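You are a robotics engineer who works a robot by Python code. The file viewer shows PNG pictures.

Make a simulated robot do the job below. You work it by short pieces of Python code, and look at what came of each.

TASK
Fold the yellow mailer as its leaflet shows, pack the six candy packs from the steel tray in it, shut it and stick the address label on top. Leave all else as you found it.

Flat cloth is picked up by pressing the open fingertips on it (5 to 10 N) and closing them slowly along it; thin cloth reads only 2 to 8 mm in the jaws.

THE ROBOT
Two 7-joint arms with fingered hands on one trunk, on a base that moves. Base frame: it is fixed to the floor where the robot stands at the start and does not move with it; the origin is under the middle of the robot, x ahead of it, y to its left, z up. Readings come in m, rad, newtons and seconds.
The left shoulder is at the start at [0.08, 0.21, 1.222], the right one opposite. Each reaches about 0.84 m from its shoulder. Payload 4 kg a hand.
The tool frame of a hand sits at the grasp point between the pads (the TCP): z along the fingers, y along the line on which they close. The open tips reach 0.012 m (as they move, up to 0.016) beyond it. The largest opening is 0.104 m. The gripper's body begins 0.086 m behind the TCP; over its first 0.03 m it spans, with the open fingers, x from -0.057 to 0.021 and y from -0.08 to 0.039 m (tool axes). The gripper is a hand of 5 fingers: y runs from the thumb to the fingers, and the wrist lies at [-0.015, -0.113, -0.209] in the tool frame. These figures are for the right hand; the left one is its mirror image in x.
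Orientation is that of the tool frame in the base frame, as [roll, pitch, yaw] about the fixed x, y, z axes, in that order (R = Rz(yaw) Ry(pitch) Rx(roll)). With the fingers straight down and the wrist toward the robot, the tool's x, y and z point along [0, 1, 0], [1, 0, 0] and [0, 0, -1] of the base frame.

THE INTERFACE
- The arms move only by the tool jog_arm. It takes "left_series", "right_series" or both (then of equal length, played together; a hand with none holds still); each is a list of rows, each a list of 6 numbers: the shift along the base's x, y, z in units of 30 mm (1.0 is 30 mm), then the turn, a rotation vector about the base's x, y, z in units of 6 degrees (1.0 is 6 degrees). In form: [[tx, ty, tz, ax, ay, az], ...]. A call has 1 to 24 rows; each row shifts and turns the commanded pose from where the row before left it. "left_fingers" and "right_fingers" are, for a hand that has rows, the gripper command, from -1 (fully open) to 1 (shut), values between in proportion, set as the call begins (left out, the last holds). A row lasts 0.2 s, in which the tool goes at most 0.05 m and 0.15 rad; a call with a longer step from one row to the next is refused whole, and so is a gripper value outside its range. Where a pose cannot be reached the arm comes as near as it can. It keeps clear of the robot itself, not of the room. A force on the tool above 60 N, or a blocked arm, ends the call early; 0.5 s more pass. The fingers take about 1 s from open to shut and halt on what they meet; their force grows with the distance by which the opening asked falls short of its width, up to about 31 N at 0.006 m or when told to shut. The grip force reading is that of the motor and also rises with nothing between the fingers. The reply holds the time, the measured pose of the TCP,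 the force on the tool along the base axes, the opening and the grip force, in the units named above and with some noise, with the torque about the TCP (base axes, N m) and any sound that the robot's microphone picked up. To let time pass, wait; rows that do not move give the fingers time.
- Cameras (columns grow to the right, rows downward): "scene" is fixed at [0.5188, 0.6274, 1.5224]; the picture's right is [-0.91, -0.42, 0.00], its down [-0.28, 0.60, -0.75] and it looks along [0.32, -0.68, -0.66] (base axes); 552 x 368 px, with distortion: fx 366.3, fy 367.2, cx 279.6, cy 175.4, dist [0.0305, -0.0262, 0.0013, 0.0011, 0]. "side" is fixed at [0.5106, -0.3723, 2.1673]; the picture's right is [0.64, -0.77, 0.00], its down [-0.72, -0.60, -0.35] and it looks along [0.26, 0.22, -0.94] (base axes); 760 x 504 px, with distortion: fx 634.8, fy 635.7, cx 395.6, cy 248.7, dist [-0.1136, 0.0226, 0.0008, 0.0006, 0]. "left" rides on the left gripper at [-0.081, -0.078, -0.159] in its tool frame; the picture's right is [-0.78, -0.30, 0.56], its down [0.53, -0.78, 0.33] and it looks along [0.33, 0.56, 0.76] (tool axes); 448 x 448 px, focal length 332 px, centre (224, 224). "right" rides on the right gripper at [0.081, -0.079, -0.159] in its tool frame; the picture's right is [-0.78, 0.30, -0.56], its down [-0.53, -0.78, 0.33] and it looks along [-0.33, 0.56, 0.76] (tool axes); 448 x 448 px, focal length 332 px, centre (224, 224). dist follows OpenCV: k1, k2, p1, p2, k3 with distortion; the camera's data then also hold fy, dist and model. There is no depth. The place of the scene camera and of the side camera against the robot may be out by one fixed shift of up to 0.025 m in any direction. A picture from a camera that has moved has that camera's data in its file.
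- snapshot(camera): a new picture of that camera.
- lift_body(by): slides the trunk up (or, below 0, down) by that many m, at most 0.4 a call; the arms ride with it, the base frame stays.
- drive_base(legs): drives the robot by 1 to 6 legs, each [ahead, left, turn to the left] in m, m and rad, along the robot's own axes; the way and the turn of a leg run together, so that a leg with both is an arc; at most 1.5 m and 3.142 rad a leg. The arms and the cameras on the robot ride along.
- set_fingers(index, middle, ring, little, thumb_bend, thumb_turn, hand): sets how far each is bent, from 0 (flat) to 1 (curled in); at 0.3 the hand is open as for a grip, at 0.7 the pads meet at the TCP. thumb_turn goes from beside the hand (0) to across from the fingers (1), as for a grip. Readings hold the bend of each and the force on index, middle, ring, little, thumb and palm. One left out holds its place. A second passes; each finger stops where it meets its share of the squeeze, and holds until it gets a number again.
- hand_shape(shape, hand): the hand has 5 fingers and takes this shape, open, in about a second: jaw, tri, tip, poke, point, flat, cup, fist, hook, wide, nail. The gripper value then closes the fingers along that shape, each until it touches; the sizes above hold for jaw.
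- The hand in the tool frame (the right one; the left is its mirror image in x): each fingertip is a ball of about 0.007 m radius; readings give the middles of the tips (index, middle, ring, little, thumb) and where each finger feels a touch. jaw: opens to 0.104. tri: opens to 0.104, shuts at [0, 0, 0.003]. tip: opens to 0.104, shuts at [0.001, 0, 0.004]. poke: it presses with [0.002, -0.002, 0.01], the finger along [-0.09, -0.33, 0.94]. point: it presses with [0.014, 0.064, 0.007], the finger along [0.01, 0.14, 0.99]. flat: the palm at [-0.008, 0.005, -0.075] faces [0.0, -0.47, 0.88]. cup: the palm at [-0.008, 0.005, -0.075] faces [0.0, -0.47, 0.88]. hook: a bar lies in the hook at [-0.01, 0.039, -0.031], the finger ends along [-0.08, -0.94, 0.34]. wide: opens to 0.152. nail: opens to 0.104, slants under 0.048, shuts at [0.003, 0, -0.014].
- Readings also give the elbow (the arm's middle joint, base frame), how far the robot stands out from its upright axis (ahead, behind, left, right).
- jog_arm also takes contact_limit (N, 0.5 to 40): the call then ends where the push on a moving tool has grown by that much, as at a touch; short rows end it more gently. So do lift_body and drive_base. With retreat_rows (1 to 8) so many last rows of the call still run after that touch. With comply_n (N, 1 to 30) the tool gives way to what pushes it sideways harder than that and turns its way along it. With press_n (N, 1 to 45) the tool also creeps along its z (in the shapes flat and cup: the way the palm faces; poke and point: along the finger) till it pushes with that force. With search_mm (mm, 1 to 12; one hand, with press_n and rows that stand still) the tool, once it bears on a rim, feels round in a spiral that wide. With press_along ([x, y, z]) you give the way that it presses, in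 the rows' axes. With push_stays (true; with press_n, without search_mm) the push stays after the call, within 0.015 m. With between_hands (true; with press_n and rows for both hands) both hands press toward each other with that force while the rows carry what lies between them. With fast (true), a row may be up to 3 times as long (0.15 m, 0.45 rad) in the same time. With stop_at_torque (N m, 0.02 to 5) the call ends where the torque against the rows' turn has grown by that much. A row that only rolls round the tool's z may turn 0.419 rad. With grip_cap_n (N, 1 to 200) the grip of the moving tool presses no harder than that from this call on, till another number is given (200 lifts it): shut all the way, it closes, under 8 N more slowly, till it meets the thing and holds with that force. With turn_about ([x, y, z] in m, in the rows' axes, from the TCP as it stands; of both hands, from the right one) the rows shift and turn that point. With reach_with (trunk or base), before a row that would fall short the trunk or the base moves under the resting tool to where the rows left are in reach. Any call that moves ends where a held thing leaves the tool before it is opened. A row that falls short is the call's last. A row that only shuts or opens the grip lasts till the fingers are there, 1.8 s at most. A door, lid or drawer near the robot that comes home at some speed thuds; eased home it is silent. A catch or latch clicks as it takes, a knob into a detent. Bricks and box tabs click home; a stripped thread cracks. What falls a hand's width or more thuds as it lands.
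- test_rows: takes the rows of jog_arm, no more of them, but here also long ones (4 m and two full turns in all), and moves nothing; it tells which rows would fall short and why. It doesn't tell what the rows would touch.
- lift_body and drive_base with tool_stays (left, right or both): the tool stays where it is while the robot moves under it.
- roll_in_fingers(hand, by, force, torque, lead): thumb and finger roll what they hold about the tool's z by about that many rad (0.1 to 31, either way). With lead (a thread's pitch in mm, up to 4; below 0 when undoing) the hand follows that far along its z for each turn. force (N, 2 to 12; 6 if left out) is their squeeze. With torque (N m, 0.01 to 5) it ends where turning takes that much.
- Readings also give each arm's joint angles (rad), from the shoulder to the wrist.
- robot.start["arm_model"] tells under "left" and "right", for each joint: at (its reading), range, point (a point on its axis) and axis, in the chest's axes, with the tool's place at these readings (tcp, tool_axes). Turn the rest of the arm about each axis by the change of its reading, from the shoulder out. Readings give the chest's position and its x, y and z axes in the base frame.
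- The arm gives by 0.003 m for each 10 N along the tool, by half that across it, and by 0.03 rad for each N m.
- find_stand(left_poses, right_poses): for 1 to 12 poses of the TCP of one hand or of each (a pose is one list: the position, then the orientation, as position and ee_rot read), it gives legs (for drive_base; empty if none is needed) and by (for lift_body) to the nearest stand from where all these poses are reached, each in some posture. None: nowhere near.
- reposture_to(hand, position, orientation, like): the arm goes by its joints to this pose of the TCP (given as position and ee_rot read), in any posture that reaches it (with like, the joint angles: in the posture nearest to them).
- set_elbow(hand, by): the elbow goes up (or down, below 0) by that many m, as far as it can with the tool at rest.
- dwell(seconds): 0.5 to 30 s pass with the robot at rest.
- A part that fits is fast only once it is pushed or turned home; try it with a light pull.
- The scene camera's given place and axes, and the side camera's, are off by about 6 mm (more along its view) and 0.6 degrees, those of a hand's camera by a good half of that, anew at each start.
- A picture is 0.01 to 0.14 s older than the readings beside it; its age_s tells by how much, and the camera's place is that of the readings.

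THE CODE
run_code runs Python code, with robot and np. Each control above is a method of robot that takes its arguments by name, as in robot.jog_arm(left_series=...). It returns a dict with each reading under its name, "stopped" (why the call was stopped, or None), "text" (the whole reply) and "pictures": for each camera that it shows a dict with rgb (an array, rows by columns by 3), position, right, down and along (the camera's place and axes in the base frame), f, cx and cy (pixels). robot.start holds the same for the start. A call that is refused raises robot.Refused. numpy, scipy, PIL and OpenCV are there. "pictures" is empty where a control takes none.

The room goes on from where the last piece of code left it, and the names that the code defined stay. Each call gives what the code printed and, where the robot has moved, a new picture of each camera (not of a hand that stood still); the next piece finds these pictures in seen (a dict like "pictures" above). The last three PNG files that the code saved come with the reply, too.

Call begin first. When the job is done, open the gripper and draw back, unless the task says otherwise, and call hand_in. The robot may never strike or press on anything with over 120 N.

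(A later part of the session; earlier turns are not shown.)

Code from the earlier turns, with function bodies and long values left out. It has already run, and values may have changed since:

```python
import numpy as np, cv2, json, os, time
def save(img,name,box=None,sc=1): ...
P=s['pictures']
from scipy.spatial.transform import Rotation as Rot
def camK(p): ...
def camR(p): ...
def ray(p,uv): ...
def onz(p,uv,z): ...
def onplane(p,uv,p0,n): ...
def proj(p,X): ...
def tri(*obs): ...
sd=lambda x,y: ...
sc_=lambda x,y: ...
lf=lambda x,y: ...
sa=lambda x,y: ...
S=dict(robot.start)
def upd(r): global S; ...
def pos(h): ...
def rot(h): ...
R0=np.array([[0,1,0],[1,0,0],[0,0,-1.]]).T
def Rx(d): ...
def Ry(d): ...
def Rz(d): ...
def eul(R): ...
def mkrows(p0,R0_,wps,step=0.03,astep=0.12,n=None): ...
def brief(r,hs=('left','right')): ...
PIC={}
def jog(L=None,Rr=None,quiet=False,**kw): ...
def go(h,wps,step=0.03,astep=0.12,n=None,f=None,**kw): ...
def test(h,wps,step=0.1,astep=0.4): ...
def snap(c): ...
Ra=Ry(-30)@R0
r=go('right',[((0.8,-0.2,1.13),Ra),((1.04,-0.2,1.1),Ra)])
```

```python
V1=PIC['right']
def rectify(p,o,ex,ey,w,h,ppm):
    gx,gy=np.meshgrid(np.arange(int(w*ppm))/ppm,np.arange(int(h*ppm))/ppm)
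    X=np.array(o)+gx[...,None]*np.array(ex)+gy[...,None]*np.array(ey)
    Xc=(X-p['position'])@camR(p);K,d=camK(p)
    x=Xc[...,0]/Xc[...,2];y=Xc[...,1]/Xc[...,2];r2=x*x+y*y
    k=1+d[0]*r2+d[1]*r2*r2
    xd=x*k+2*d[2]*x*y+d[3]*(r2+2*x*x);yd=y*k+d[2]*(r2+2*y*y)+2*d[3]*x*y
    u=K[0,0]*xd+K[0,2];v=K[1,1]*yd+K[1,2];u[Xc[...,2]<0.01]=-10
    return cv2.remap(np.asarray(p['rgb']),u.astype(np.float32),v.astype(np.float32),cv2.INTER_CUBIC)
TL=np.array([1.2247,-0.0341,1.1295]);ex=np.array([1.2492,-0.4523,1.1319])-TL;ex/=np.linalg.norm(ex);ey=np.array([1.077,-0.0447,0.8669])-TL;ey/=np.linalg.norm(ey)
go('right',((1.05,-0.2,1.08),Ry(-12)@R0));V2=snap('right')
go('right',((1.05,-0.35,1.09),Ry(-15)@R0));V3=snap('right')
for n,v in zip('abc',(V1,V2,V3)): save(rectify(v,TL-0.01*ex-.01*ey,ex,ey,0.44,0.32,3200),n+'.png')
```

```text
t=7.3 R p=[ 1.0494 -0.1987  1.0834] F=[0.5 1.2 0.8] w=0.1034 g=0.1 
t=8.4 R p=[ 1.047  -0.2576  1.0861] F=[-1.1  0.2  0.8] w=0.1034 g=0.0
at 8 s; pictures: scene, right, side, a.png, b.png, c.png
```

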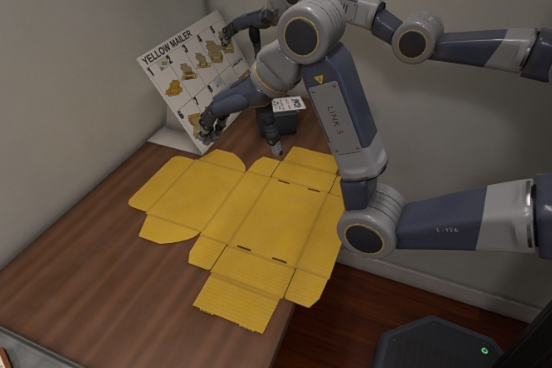

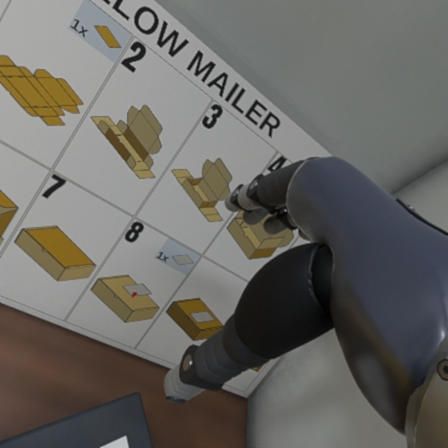

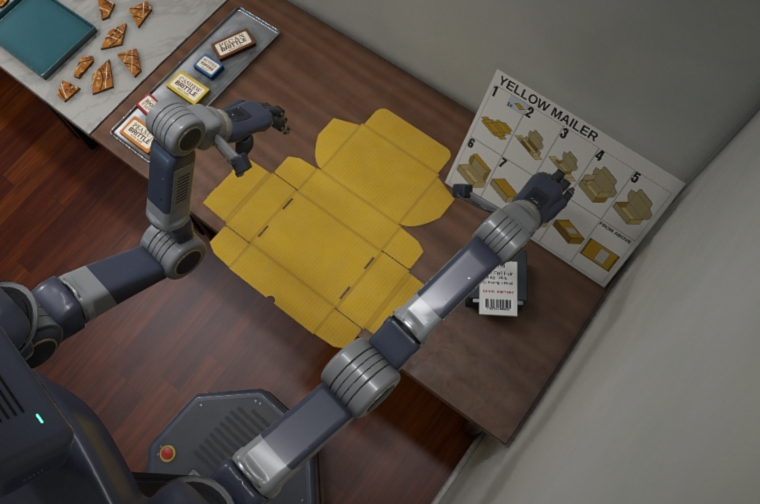

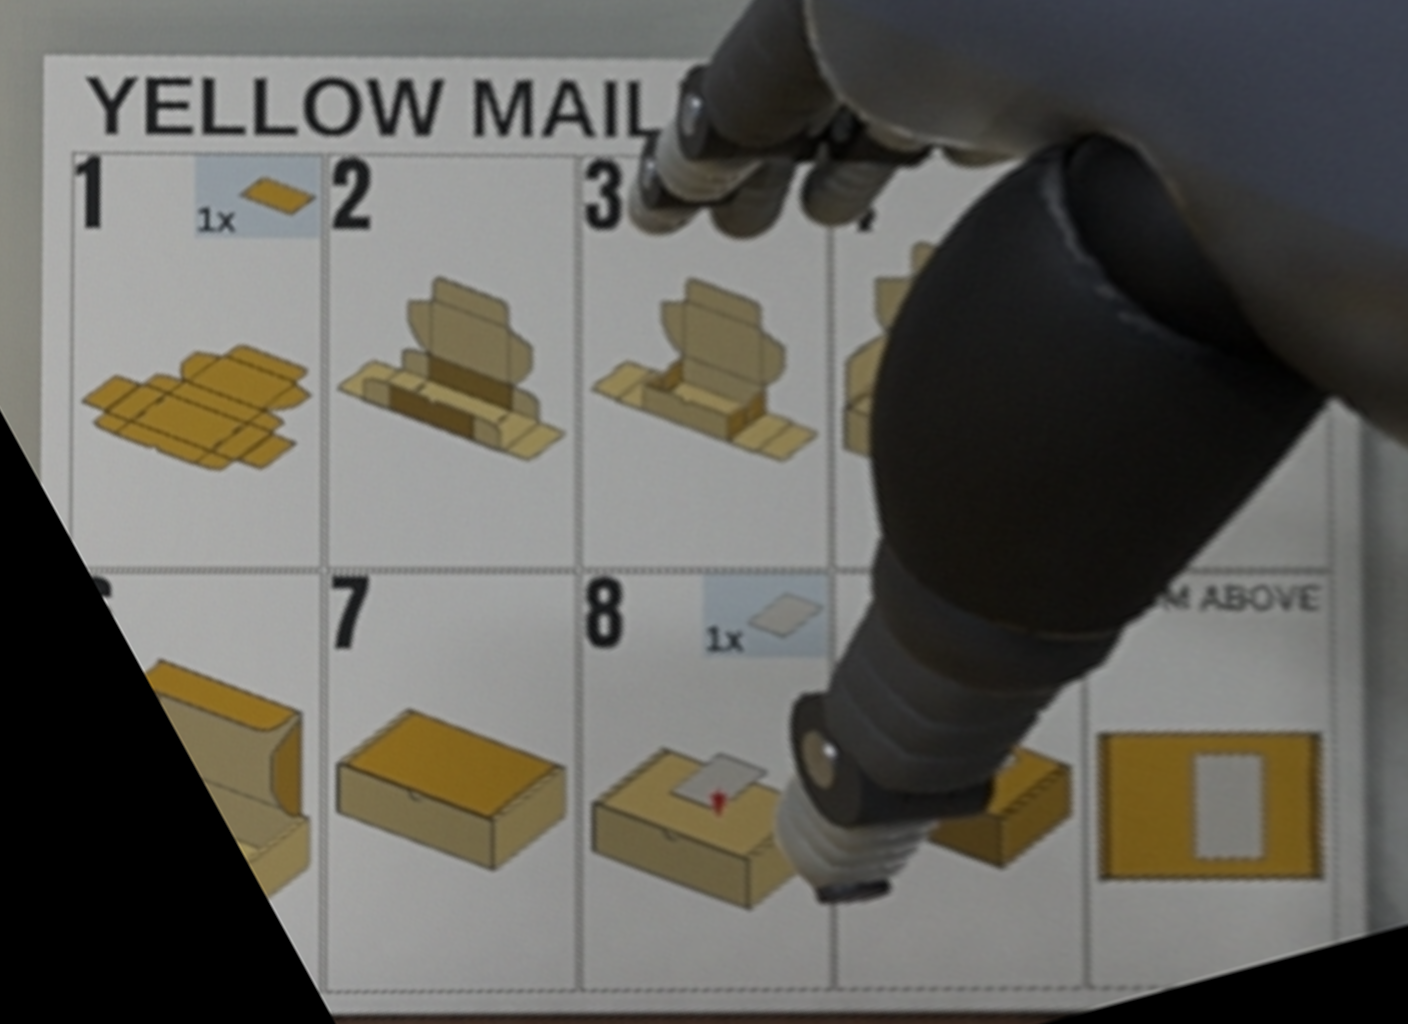

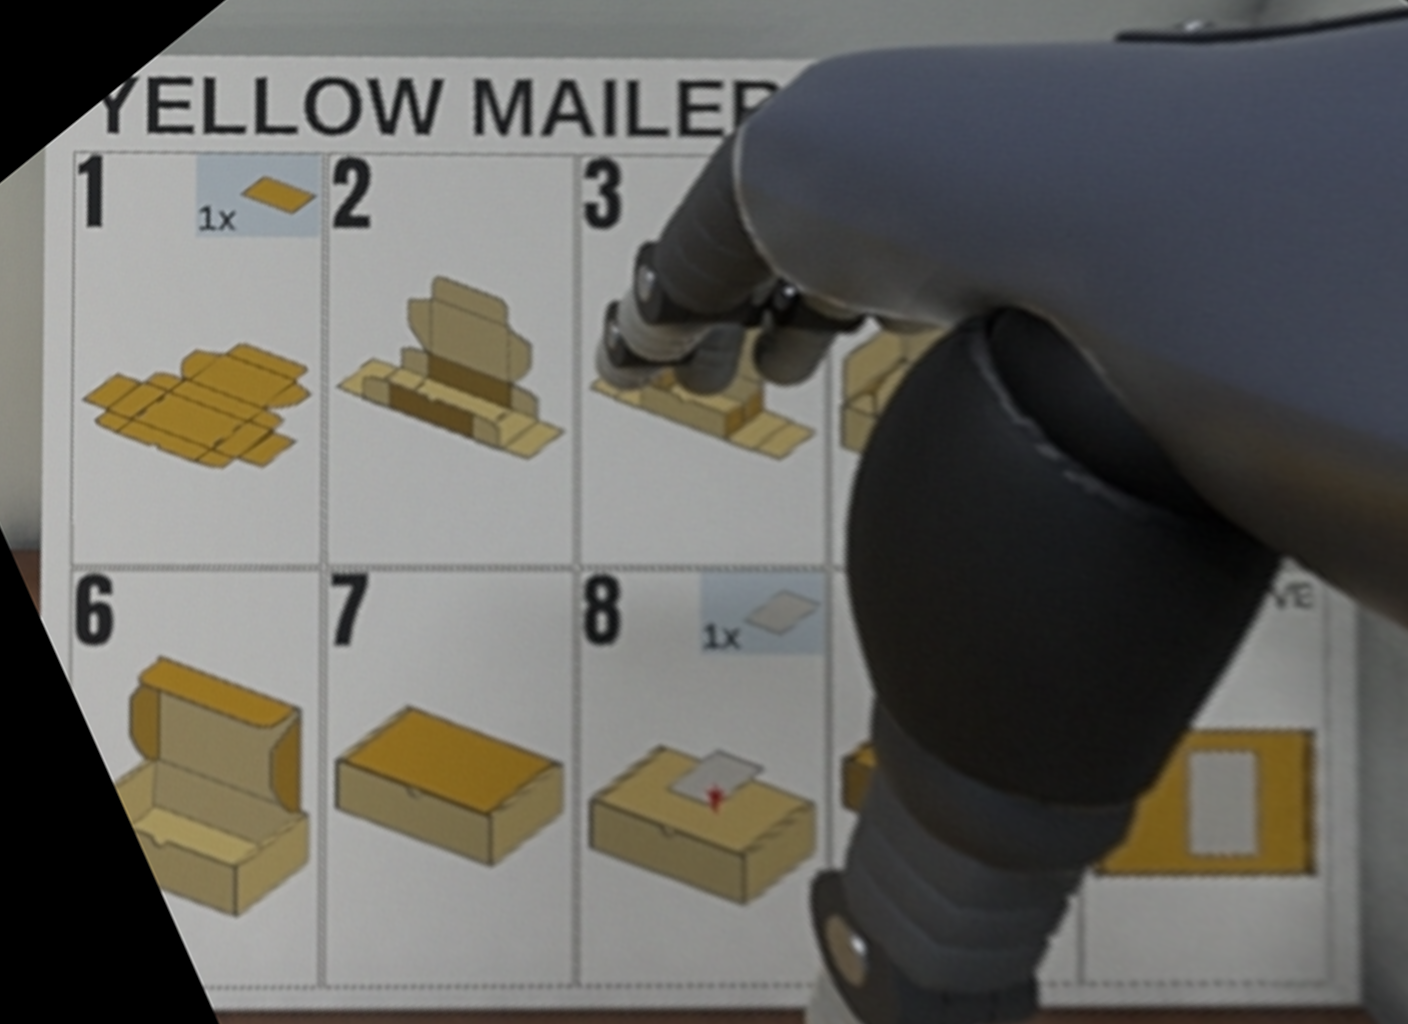

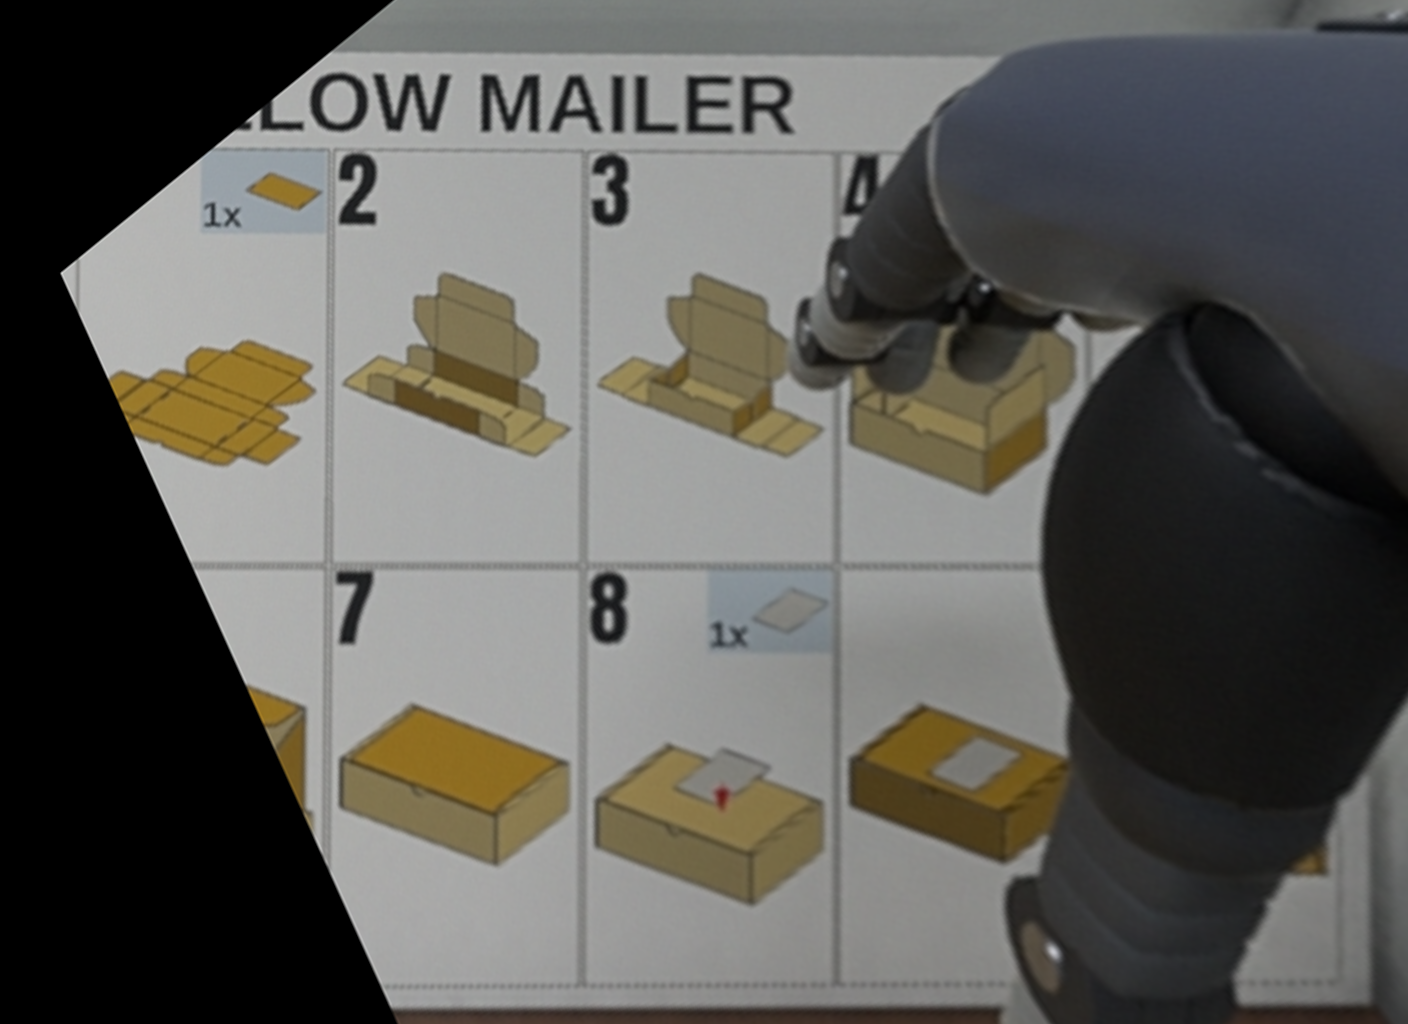

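```python
print(S['text'])
r=go('right',[((0.98,-0.3,1.10),Ry(-10)@R0),((0.97,-0.37,1.1),Rz(-15)@Ry(-8)@R0)]);V4=snap('right')
print(r['text'][-700:])
save(rectify(V4,TL-0.01*ex-.01*ey,ex,ey,0.44,0.32,3200),'a.png')
```

```text
t: 8.4
left_position: [0.7885, 0.1761, 1.1457]
left_ee_rot: [-3.14, 0.001, 1.573]
left_ft_force: [-0.2, 0.1, 0.0]
left_moment: [0.03, 0.02, 0.0]
left_gripper_width: 0.1037
left_grasp_force: 0.1
left_shape: jaw
left_bend: [0.3, 0.3, 0.3, 0.3, 0.3, 0.97]
left_finger forces: [0.1, 0.1, 0.0, 0.1, 0.0, 0.1]
left_fingertips: [[-0.0064, 0.0585, 0.003], [0.0113, 0.059, 0.0039], [0.0276, 0.0603, 0.0004], [0.0422, 0.0563, -0.019], [0.0004, -0.0581, 0.0027]]
left_joint angles: [-0.051, 1.148, 0.0, 1.515, -0.033, -2.016, 0.026]
left_elbow: [0.5487, 0.1995, 1.083]
right_position: [1.047, -0.2576, 1.0861]
right_ee_rot: [2.88, 0.0, 1.574]
right_ft_force: [-1.1, 0.2, 0.8]
right_moment: [0.03, 0.02, 0.0]
right_gripper_width: 0.1034
right_grasp_force: 0.0
right_shape: jaw
right_bend: [0.3, 0.3, 0.3, 0.3, 0.3, 0.97]
right_finger forces: [0.1, 0.0, 0.1, 0.1, 0.0, 0.0]
right_fingertips: [[0.0058, 0.0575, 0.0026], [-0.0107, 0.0588, 0.0039], [-0.0278, 0.059, 0.0], [-0.043, 0.0563, -0.0193], [0.0007, -0.0587, 0.0022]]
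right_joint angles: [0.106, 1.602, -0.014, 0.066, 0.136, -0.763, -0.154]
right_elbow: [0.5817, -0.2418, 1.2119]
right hand out of reach, approached as far as the arm can: row 3 (row 3: joint 4 at its end (1 is at the shoulder); short by 0.017 m and 0.0 rad)
right joints allow a turn about the tool's z of: [0.349, 0.0]
trunk travel left (down, up): [-0.597, 0.243]
robot x, y, heading: [0.2034, 0.0023, 0.006]
stands out: [0.913, 0.27, 0.278, 0.321]
chest position: [0.2092, 0.0002, 1.2223]
chest axes: [[1.0, 0.0015, -0.0038], [-0.0015, 1.0, 0.0001], [0.0038, -0.0001, 1.0]]
t=10.7 R p=[ 0.9701 -0.3681  1.0999] F=[-0.6  0.4  1.1] w=0.1034 g=0.0 
rce: 0.0
right_shape: jaw
right_bend: [0.3, 0.3, 0.3, 0.3, 0.3, 0.97]
right_finger forces: [0.0, 0.0, 0.1, 0.0, 0.0, 0.0]
right_fingertips: [[0.0058, 0.0575, 0.0026], [-0.0107, 0.0588, 0.0039], [-0.0278, 0.059, 0.0], [-0.043, 0.0563, -0.0193], [0.0007, -0.0587, 0.0022]]
right_joint angles: [0.255, 1.396, -0.03, 0.604, 0.01, -1.21, 0.024]
right_elbow: [0.5665, -0.2831, 1.1482]
right joints allow a turn about the tool's z of: [0.698, -0.524]
trunk travel left (down, up): [-0.597, 0.243]
robot x, y, heading: [0.2034, 0.0023, 0.006]
stands out: [0.834, 0.27, 0.277, 0.434]
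chest position: [0.209, -0.0003, 1.2223]
chest axes: [[1.0, 0.0014, -0.0037], [-0.0014, 1.0, 0.0005], [0.0037, -0.0005, 1.0]]
at 11 s; pictures: scene, right, side, a.png
```

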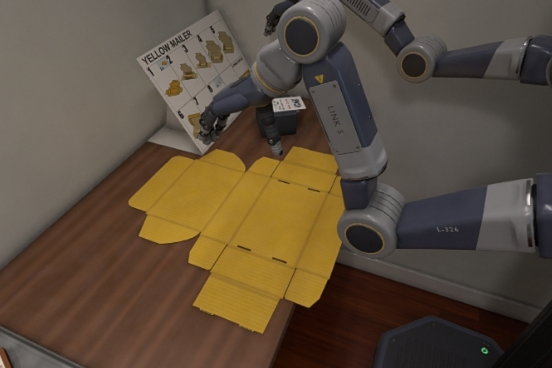

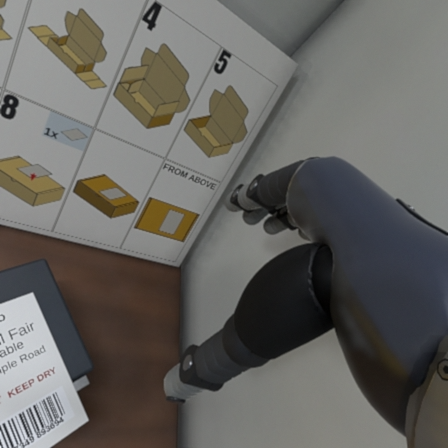

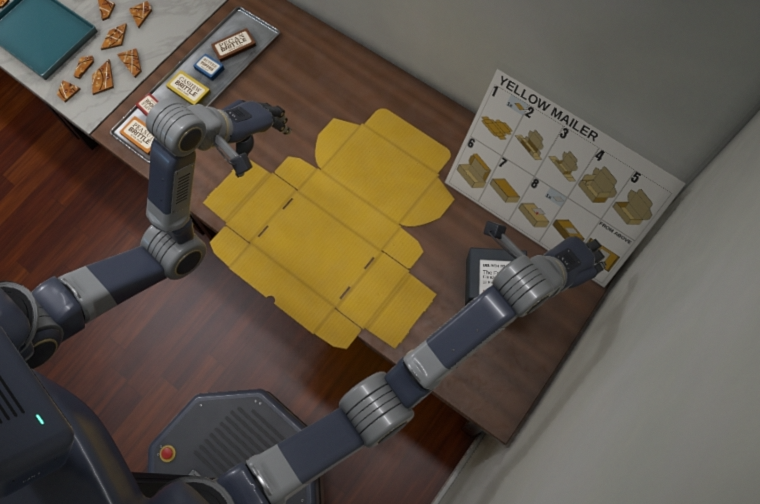

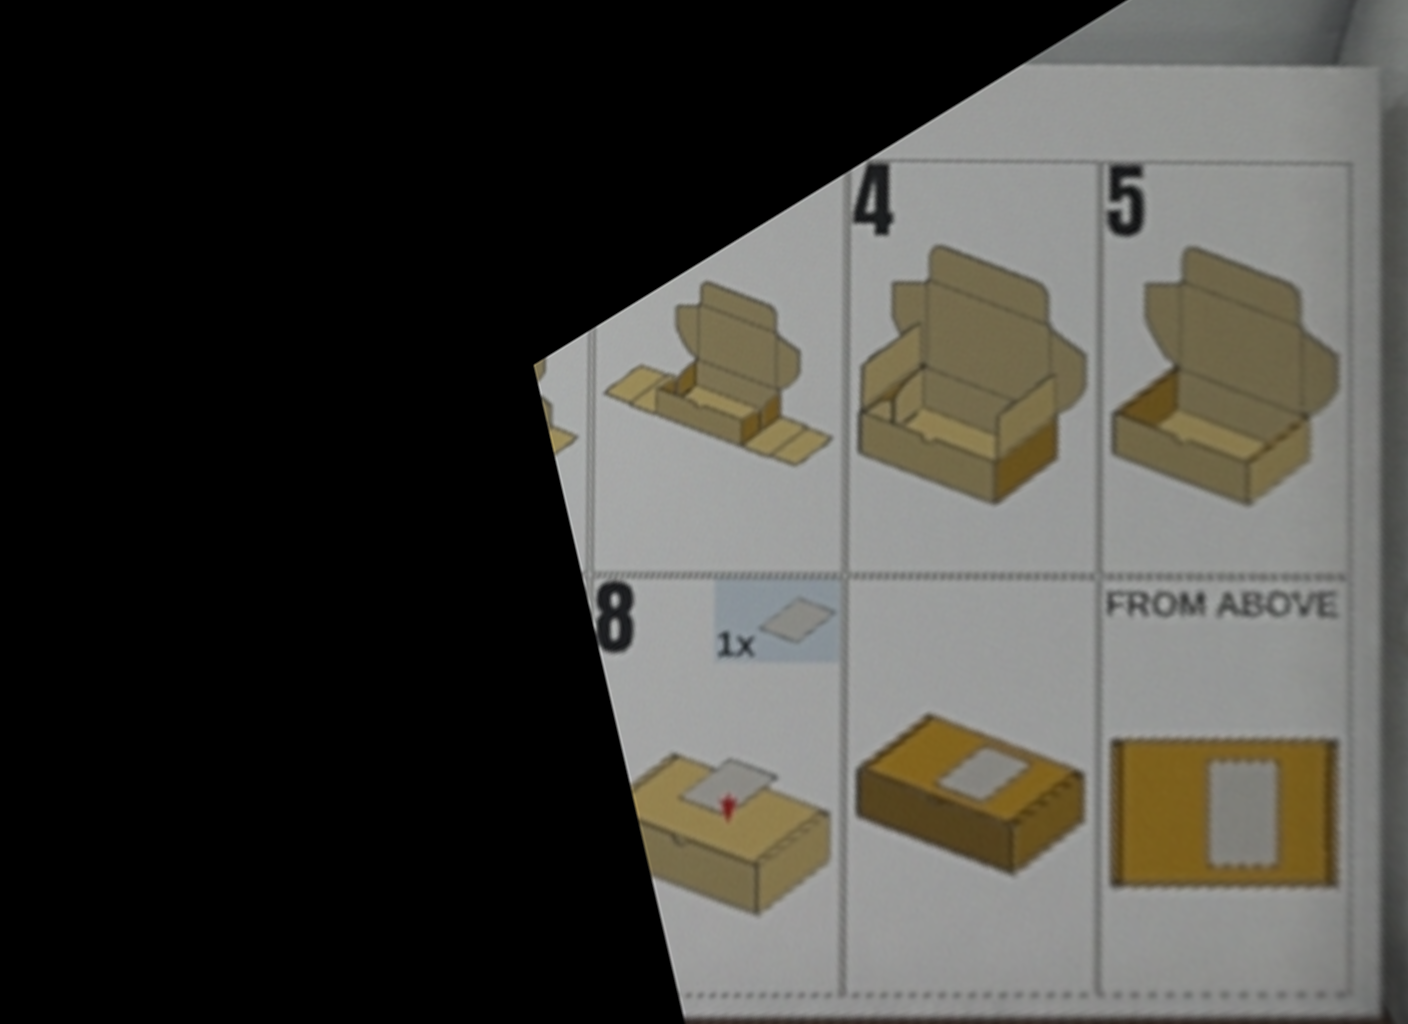

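```python
STD=set(robot.start.keys())
def brief(r,hs=('left','right')):
    out=[]
    for h in hs:
        out.append(f"{h[0].upper()} p={np.round(S[h+'_position'],4)} F={np.round(S[h+'_ft_force'],1)} w={S[h+'_gripper_width']:.4f} g={S[h+'_grasp_force']} ff={S[h+'_finger forces']}")
    print(f"t={S['t']:.1f}",' | '.join(out),('STOP: '+str(r['stopped'])) if r.get('stopped') else '')
    for l in r['text'].split('\n'):
        key=l.split(':')[0]
        if key not in STD and 'joints allow' not in l and l.strip(): print('   >>',l)
go('right',[((0.85,-0.25,1.12),R0),((0.72,-0.12,1.05),Rz(20)@R0)])
B1=snap('right')
go('left',((0.72,0.25,1.1),Rz(-10)@R0))
B2=snap('left')
def top(p,z=0.862,x0=0.56,x1=1.2,y0=-0.28,y1=0.42,ppm=1600,grid=True):
    im=rectify(p,(x1,y1,z),(0,-1,0),(-1,0,0),y1-y0,x1-x0,ppm).copy()
    if grid:
        for x in np.arange(np.ceil(x0*20)/20,x1,0.05):
            v=int(round((x1-x)*ppm));cv2.line(im,(0,v),(12,v),(255,255,255),1);cv2.putText(im,f'{x:.2f}',(14,v+4),0,0.4,(255,255,255),1)
            for y in np.arange(np.ceil(y0*20)/20,y1,0.05): cv2.circle(im,(int(round((y1-y)*ppm)),v),1,(0,255,255),-1)
        for y in np.arange(np.ceil(y0*20)/20,y1,0.05):
            u=int(round((y1-y)*ppm));cv2.line(im,(u,0),(u,12),(255,255,255),1);cv2.putText(im,f'{y:.2f}',(u-14,25),0,0.4,(255,255,255),1)
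    return im
save(top(B1),'a.png');save(top(B2),'b.png');save(top(P['side']),'c.png')
```

```text
t=14.4 R p=[ 0.7198 -0.122   1.0501] F=[ 0.   0.5 -0.6] w=0.1034 g=0.1 ff=[0.0, 0.0, 0.0, 0.0, 0.0, 0.0] 
t=16.5 L p=[0.7175 0.2507 1.1016] F=[ 0.1 -0.9  0.4] w=0.1037 g=0.1 ff=[0.1, 0.1, 0.0, 0.1, 0.0, 0.0]
at 16 s; pictures: scene, right, left, side, a.png, b.png, c.png
```

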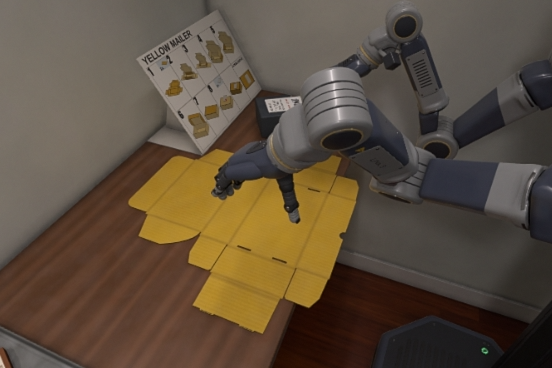

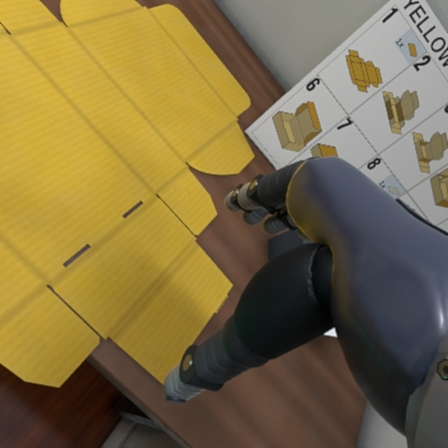

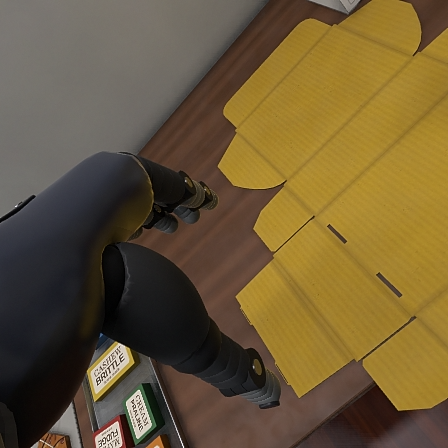

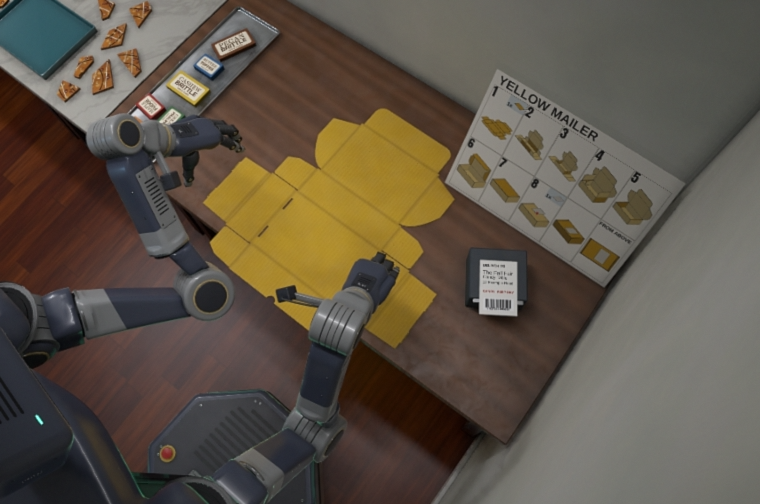

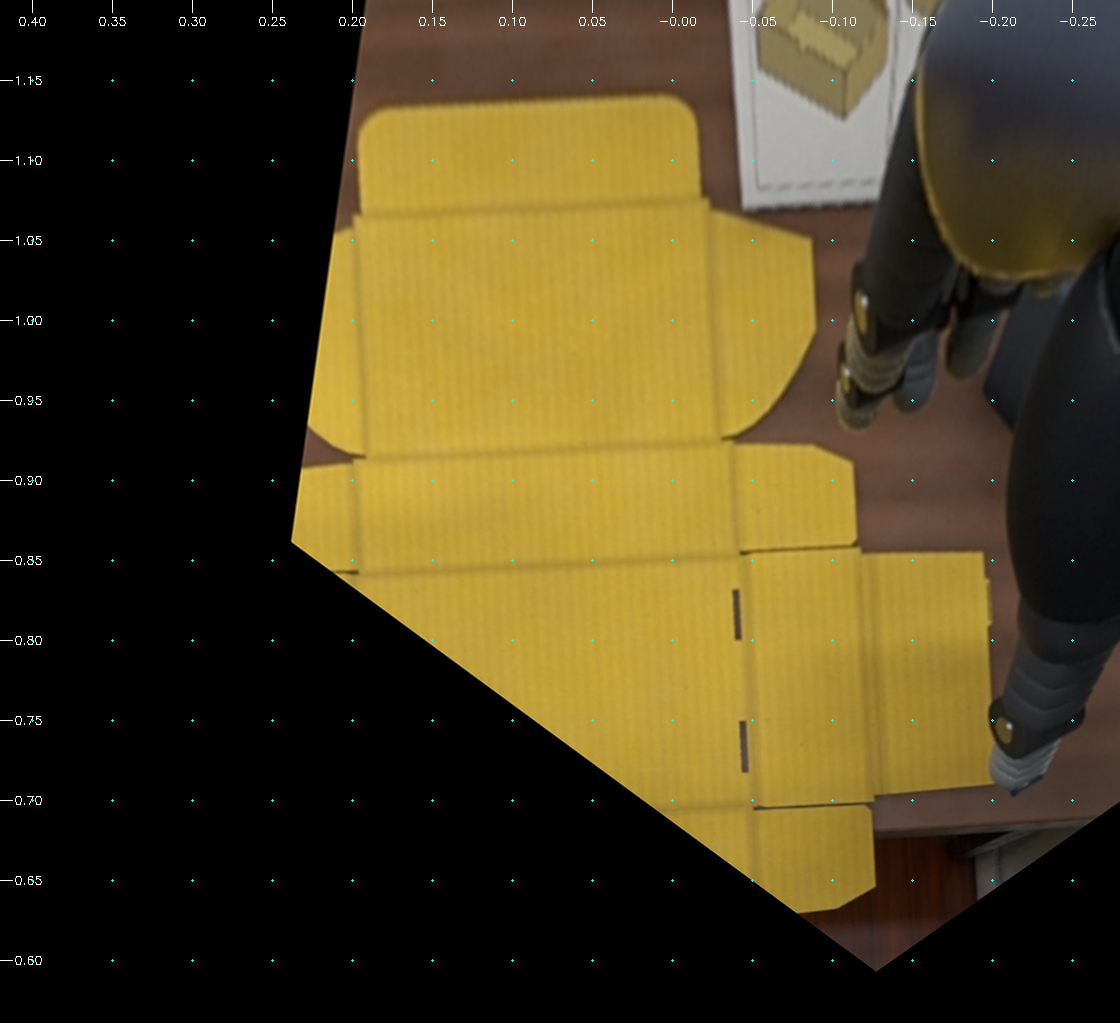

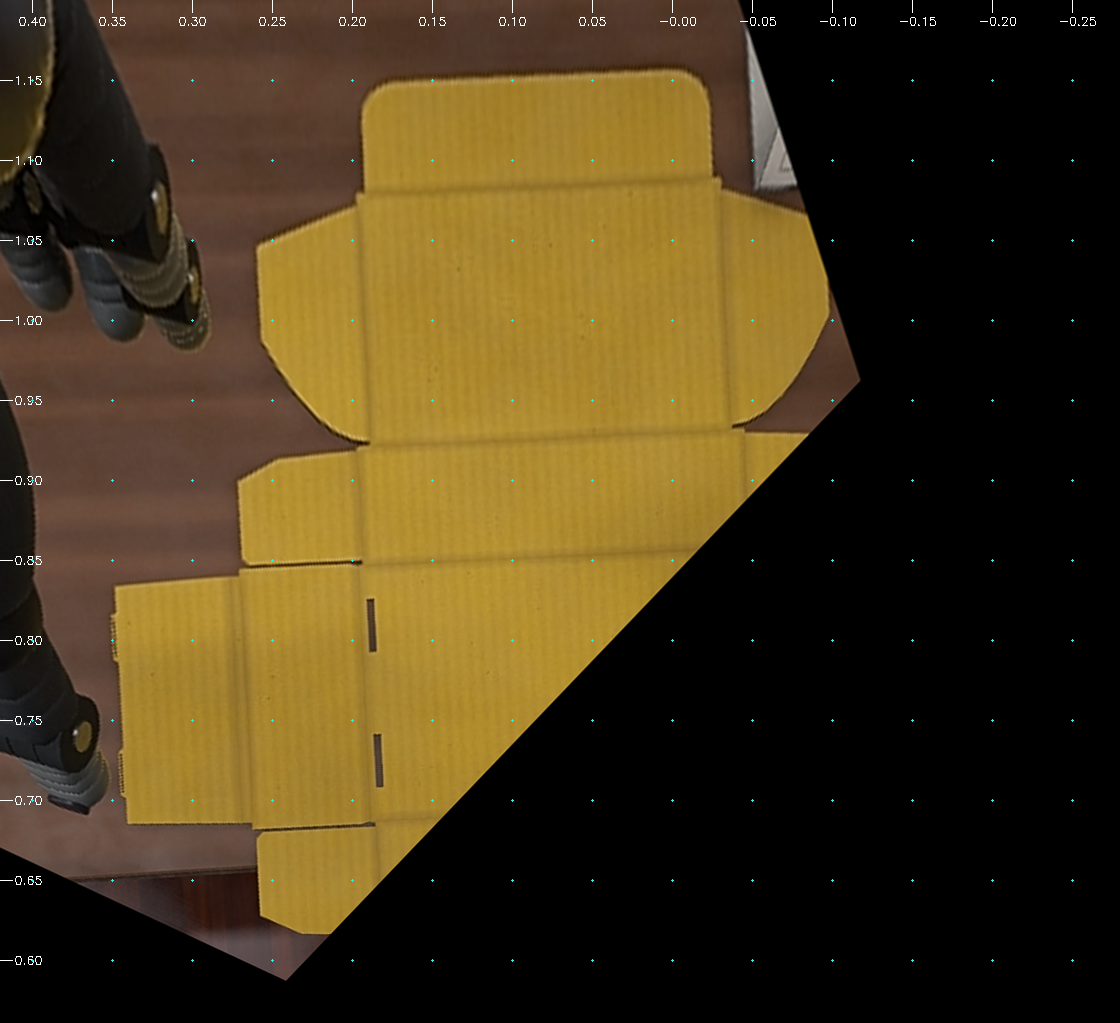

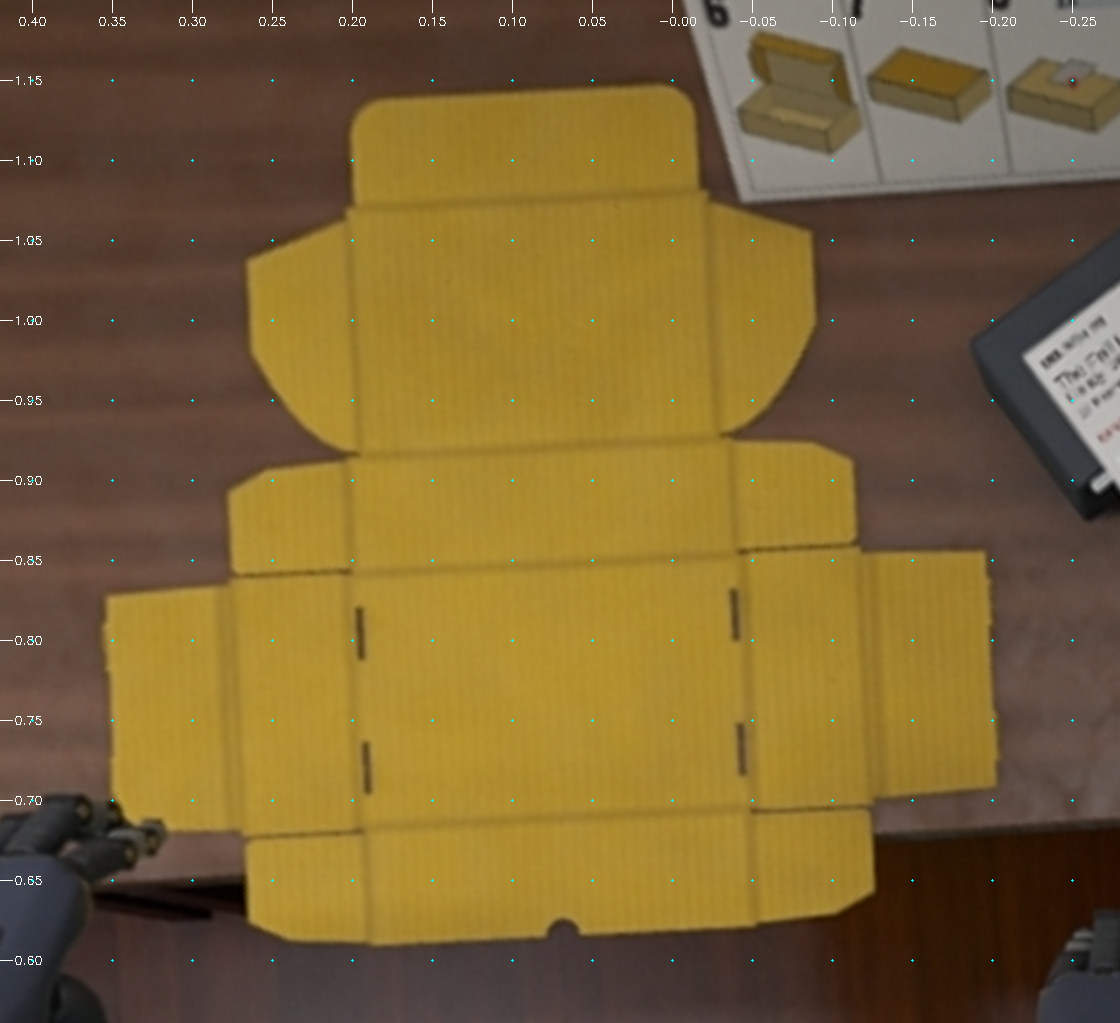

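```python
def sf(h,quiet=True,**kw):
    r=upd(robot.set_fingers(hand=h,**kw))
    if not quiet or r['stopped']: brief(r,[h])
    return r
def shape(h,s):
    r=upd(robot.hand_shape(shape=s,hand=h));return r
def tips(h): return np.array(S[h+'_fingertips'])
def wtips(h): return pos(h)+tips(h)@rot(h).T
FT={}
for b in [0,0.1,0.2,0.3,0.4,0.5,0.6,0.7,0.8,0.9,1.0]:
    sf('right',index=b,middle=b,ring=b,little=b,thumb_bend=0.0,thumb_turn=0.0)
    FT[b]=tips('right')[:4];print(b,S['right_bend'],np.round(tips('right')[:4],4).tolist())
sf('right',index=0,middle=0,ring=0,little=0)
TH={}
for tt in [0,0.33,0.66,1.0]:
    for b in [0,0.3,0.5,0.7,1.0]:
        sf('right',thumb_bend=b,thumb_turn=tt);TH[(tt,b)]=tips('right')[4];print(tt,b,S['right_bend'][4:],tips('right')[4])
for s_ in ['poke','point','flat','hook','nail','tip','wide','jaw']:
    shape('right',s_);print(s_,S['right_bend'],tips('right').tolist(),S['right_gripper_width'])
```

```text
0 [0.21, 0.06, 0.0, 0.11, 0.04, 0.69] [[0.0088, 0.0707, -0.0037], [-0.0107, 0.098, -0.0131], [-0.0333, 0.0971, -0.0238], [-0.0515, 0.0692, -0.0278]]
0.1 [0.1, 0.1, 0.1, 0.09, 0.07, 0.27] [[0.0091, 0.0842, -0.0133], [-0.0107, 0.0921, -0.0086], [-0.031, 0.0868, -0.0128], [-0.0502, 0.0704, -0.0301]]
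0.2 [0.2, 0.2, 0.2, 0.2, 0.05, 0.0] [[0.0075, 0.0736, -0.0036], [-0.0097, 0.0778, 0.0011], [-0.0298, 0.0737, -0.0054], [-0.0459, 0.0653, -0.0251]]
0.3 [0.31, 0.3, 0.3, 0.31, 0.05, 0.0] [[0.0061, 0.0591, 0.0021], [-0.0103, 0.0587, 0.0041], [-0.0278, 0.0595, 0.0009], [-0.0442, 0.056, -0.0189]]
0.4 [0.39, 0.4, 0.4, 0.39, 0.05, 0.0] [[0.0067, 0.0485, 0.0029], [-0.0113, 0.046, 0.0035], [-0.0281, 0.047, -0.0003], [-0.0436, 0.048, -0.0148]]
0.5 [0.49, 0.5, 0.5, 0.41, 0.05, 0.0] [[0.0065, 0.0325, 0.0043], [-0.01, 0.0325, 0.0038], [-0.0278, 0.0335, -0.0008], [-0.0445, 0.046, -0.0136]]
0.6 [0.6, 0.6, 0.6, 0.52, 0.05, 0.0] [[0.0061, 0.0198, 0.0049], [-0.0111, 0.0207, 0.0036], [-0.0277, 0.0211, 0.0002], [-0.0452, 0.0324, -0.0108]]
0.7 [0.7, 0.7, 0.7, 0.68, 0.05, 0.0] [[0.0066, 0.0077, 0.0044], [-0.0112, 0.0078, 0.0048], [-0.0276, 0.0075, -0.0003], [-0.0404, 0.0119, -0.012]]
0.8 [0.79, 0.8, 0.8, 0.76, 0.05, 0.0] [[0.005, -0.0093, -0.0109], [-0.0094, -0.0091, -0.0154], [-0.0246, -0.0124, -0.0194], [-0.04, -0.0035, -0.0213]]
0.9 [0.87, 0.9, 0.9, 0.87, 0.05, 0.0] [[0.0037, -0.0172, -0.0321], [-0.0095, -0.0137, -0.0392], [-0.0242, -0.0172, -0.0425], [-0.032, -0.0161, -0.0399]]
1.0 [0.97, 1.0, 1.0, 0.95, 0.04, 0.0] [[0.0054, -0.0108, -0.0529], [-0.0093, -0.0062, -0.0571], [-0.0242, -0.0092, -0.0621], [-0.0306, -0.0151, -0.0571]]
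0 0 [0.04, 0.0] [ 0.1068 -0.0452 -0.09  ]
0 0.3 [0.28, 0.01] [ 0.1078 -0.0287 -0.0802]
0 0.5 [0.4, 0.11] [ 0.1003 -0.0056 -0.071 ]
0 0.7 [0.33, 0.1] [ 0.095   0.014  -0.0644]
0 1.0 [0.99, 0.25] [ 0.0502  0.0422 -0.0496]
0.33 0 [0.13, 0.31] [ 0.0897 -0.0617 -0.0443]
0.33 0.3 [0.3, 0.31] [ 0.0895 -0.0477 -0.0374]
0.33 0.5 [0.44, 0.29] [ 0.0828 -0.0238 -0.0322]
0.33 0.7 [0.76, 0.29] [ 0.0753 -0.0008 -0.026 ]
0.33 1.0 [1.0, 0.28] [ 0.0349  0.0392 -0.0416]
0.66 0 [0.09, 0.45] [ 0.0727 -0.0692 -0.0296]
0.66 0.3 [0.3, 0.65] [ 0.0509 -0.0601 -0.0082]
0.66 0.5 [0.32, 0.75] [ 0.0488 -0.0467 -0.0055]
0.66 0.7 [0.77, 0.54] [ 0.0413 -0.012  -0.0013]
0.66 1.0 [1.0, 0.26] [ 0.0297  0.0363 -0.0382]
1.0 0 [0.08, 0.35] [ 0.0807 -0.065  -0.0349]
1.0 0.3 [0.31, 0.85] [ 0.0215 -0.0607  0.0007]
1.0 0.5 [0.32, 1.0] [-0.0009 -0.0458  0.0042]
1.0 0.7 [0.21, 1.0] [-0.0013 -0.014   0.0049]
1.0 1.0 [0.76, 0.86] [ 0.0042  0.016  -0.0043]
poke [0.69, 0.92, 0.93, 0.91, 1.0, 0.95] [[0.0025, 0.0047, 0.0045], [-0.0086, -0.0026, -0.0448], [-0.0254, -0.0066, -0.0521], [-0.0392, -0.008, -0.0544], [0.0097, 0.001, -0.0387]] 0.0003
point [0.26, 0.96, 0.97, 0.96, 1.0, 0.58] [[0.0134, 0.0635, 0.0005], [-0.0097, -0.008, -0.0521], [-0.0254, -0.0097, -0.0577], [-0.0368, -0.0095, -0.0599], [0.0184, 0.0331, -0.0275]] 0.0003
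flat [0.02, 0.07, 0.08, 0.17, 0.34, 0.18] [[0.0113, 0.093, -0.0205], [-0.0104, 0.0963, -0.0116], [-0.0324, 0.088, -0.0158], [-0.0564, 0.0652, -0.0275], [0.0417, 0.0566, -0.0468]] 0.0003
hook [0.58, 0.51, 0.53, 0.63, 0.73, 0.09] [[0.0081, 0.0343, -0.0176], [-0.0102, 0.039, -0.0083], [-0.0286, 0.0345, -0.0149], [-0.047, 0.0247, -0.0291], [0.0488, 0.0503, -0.0432]] 0.0401
nail [0.3, 0.91, 0.92, 0.93, 0.32, 0.91] [[-0.0001, 0.0593, 0.0026], [-0.009, -0.003, -0.0439], [-0.0264, -0.0064, -0.0504], [-0.0383, -0.0072, -0.0574], [0.0071, -0.055, 0.0035]] 0.0998
tip [0.31, 0.93, 0.95, 0.96, 0.3, 0.97] [[-0.0002, 0.0578, 0.0028], [-0.0085, -0.0042, -0.0469], [-0.0258, -0.0072, -0.0555], [-0.0355, -0.0081, -0.0612], [-0.0005, -0.0602, 0.0022]] 0.102
wide [0.15, 0.18, 0.21, 0.13, 0.0, 1.0] [[0.006, 0.0812, -0.0133], [-0.0119, 0.0803, -0.0118], [-0.0284, 0.0731, -0.0109], [-0.0463, 0.0686, -0.0298], [0.0009, -0.0828, -0.0142]] 0.1498
jaw [0.3, 0.29, 0.27, 0.26, 0.27, 0.97] [[0.0063, 0.0593, 0.0016], [-0.0112, 0.0618, 0.0032], [-0.0271, 0.0647, -0.0024], [-0.0432, 0.0599, -0.0209], [0.0017, -0.0598, 0.0021]] 0.1006
at 62 s; pictures: scene, side
```

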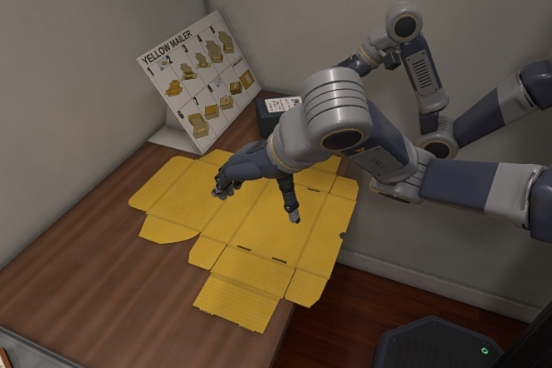

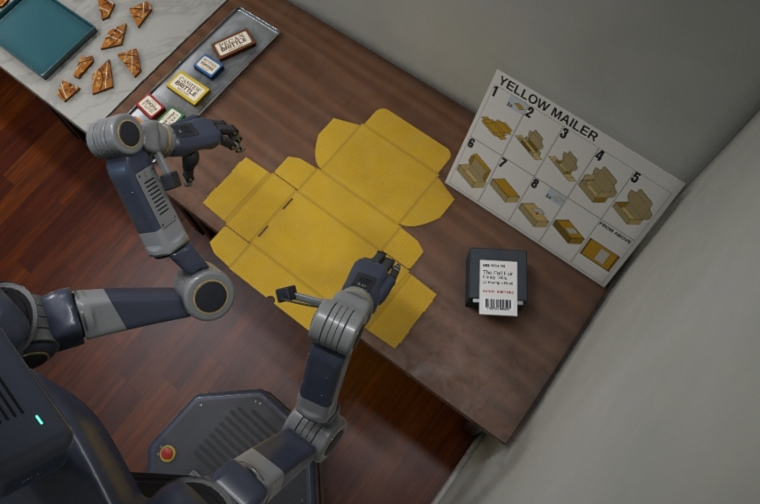

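```python
AM=robot.start['arm_model']
def fk(h,q,chest=None,full=False):
    m=AM[h];R=np.eye(3);t=np.zeros(3);pts=[];axs=[]
    for i in range(7):
        a=np.array(m['axis'][i]);a=a/np.linalg.norm(a);p=np.array(m['point'][i])
        pts.append(R@p+t);axs.append(R@a)
        Ri=Rot.from_rotvec(a*(q[i]-m['at'][i])).as_matrix()
        t=R@(p-Ri@p)+t;R=R@Ri
    P_=R@np.array(m['tcp'])+t;Q=R@np.array(m['tool_axes']).T
    c,C=chest if chest is not None else (np.array(S['chest position']),np.array(S['chest axes']).T)
    if full: return c+C@P_,C@Q,np.array([c+C@x for x in pts]),np.array([C@x for x in axs])
    return c+C@P_,C@Q
def ik(h,p,R,q0=None,chest=None,it=60):
    q=np.array(S[h+'_joint angles'] if q0 is None else q0,float);rg=np.array(AM[h]['range'])
    for _ in range(it):
        P_,Q,pts,axs=fk(h,q,chest,True)
        e=np.r_[p-P_,0.3*Rot.from_matrix(R@Q.T).as_rotvec()]
        if np.linalg.norm(e)<2e-4: break
        J=np.array([np.r_[np.cross(axs[i],P_-pts[i]),0.3*axs[i]] for i in range(7)]).T
        for k in range(3):
            dq=J.T@np.linalg.solve(J@J.T+1e-4*np.eye(6),e)
            bad=((q<=rg[:,0]+1e-3)&(dq<0))|((q>=rg[:,1]-1e-3)&(dq>0))
            if not bad.any(): break
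            J[:,bad]=0
        dq*=min(1,0.25/np.abs(dq).max());q=np.clip(q+dq,rg[:,0],rg[:,1])
    return q,np.linalg.norm(e),pts
for h in ('left','right'):
    p_,Q=fk(h,S[h+'_joint angles']);print(p_-pos(h),Rot.from_matrix(Q@rot(h).T).as_rotvec())
Rv=Rz(-70)@Ry(-35)@R0
test('left',((0.78,0.19,1.1),Rv))
go('left',((0.78,0.19,1.1),Rv))
go('right',((0.72,-0.03,1.03),R0))
save(snap('left'),'a.png',None,2.4)
```

```text
[-0.003   0.0012  0.001 ] [-0.0027 -0.0039 -0.001 ]
[-0.0036  0.0011  0.0026] [-0.0007 -0.0013  0.001 ]
every row is in reach
left fingertips at the last pose, as now bent (base frame): [[0.792, 0.142, 1.13], [0.808, 0.146, 1.13], [0.823, 0.153, 1.134], [0.833, 0.171, 1.148], [0.764, 0.234, 1.064]]
t=65.1 L p=[0.7799 0.1889 1.0997] F=[ 0.1  0.8 -0.1] w=0.1037 g=0.0 ff=[0.0, 0.0, 0.1, 0.1, 0.0, 0.1] 
t=66.5 R p=[ 0.72   -0.0305  1.0297] F=[-0.7 -0.9 -0.3] w=0.0951 g=0.0 ff=[0.0, 0.0, 0.0, 0.0, 0.0, 0.0]
at 67 s; pictures: scene, right, left, side, a.png
```

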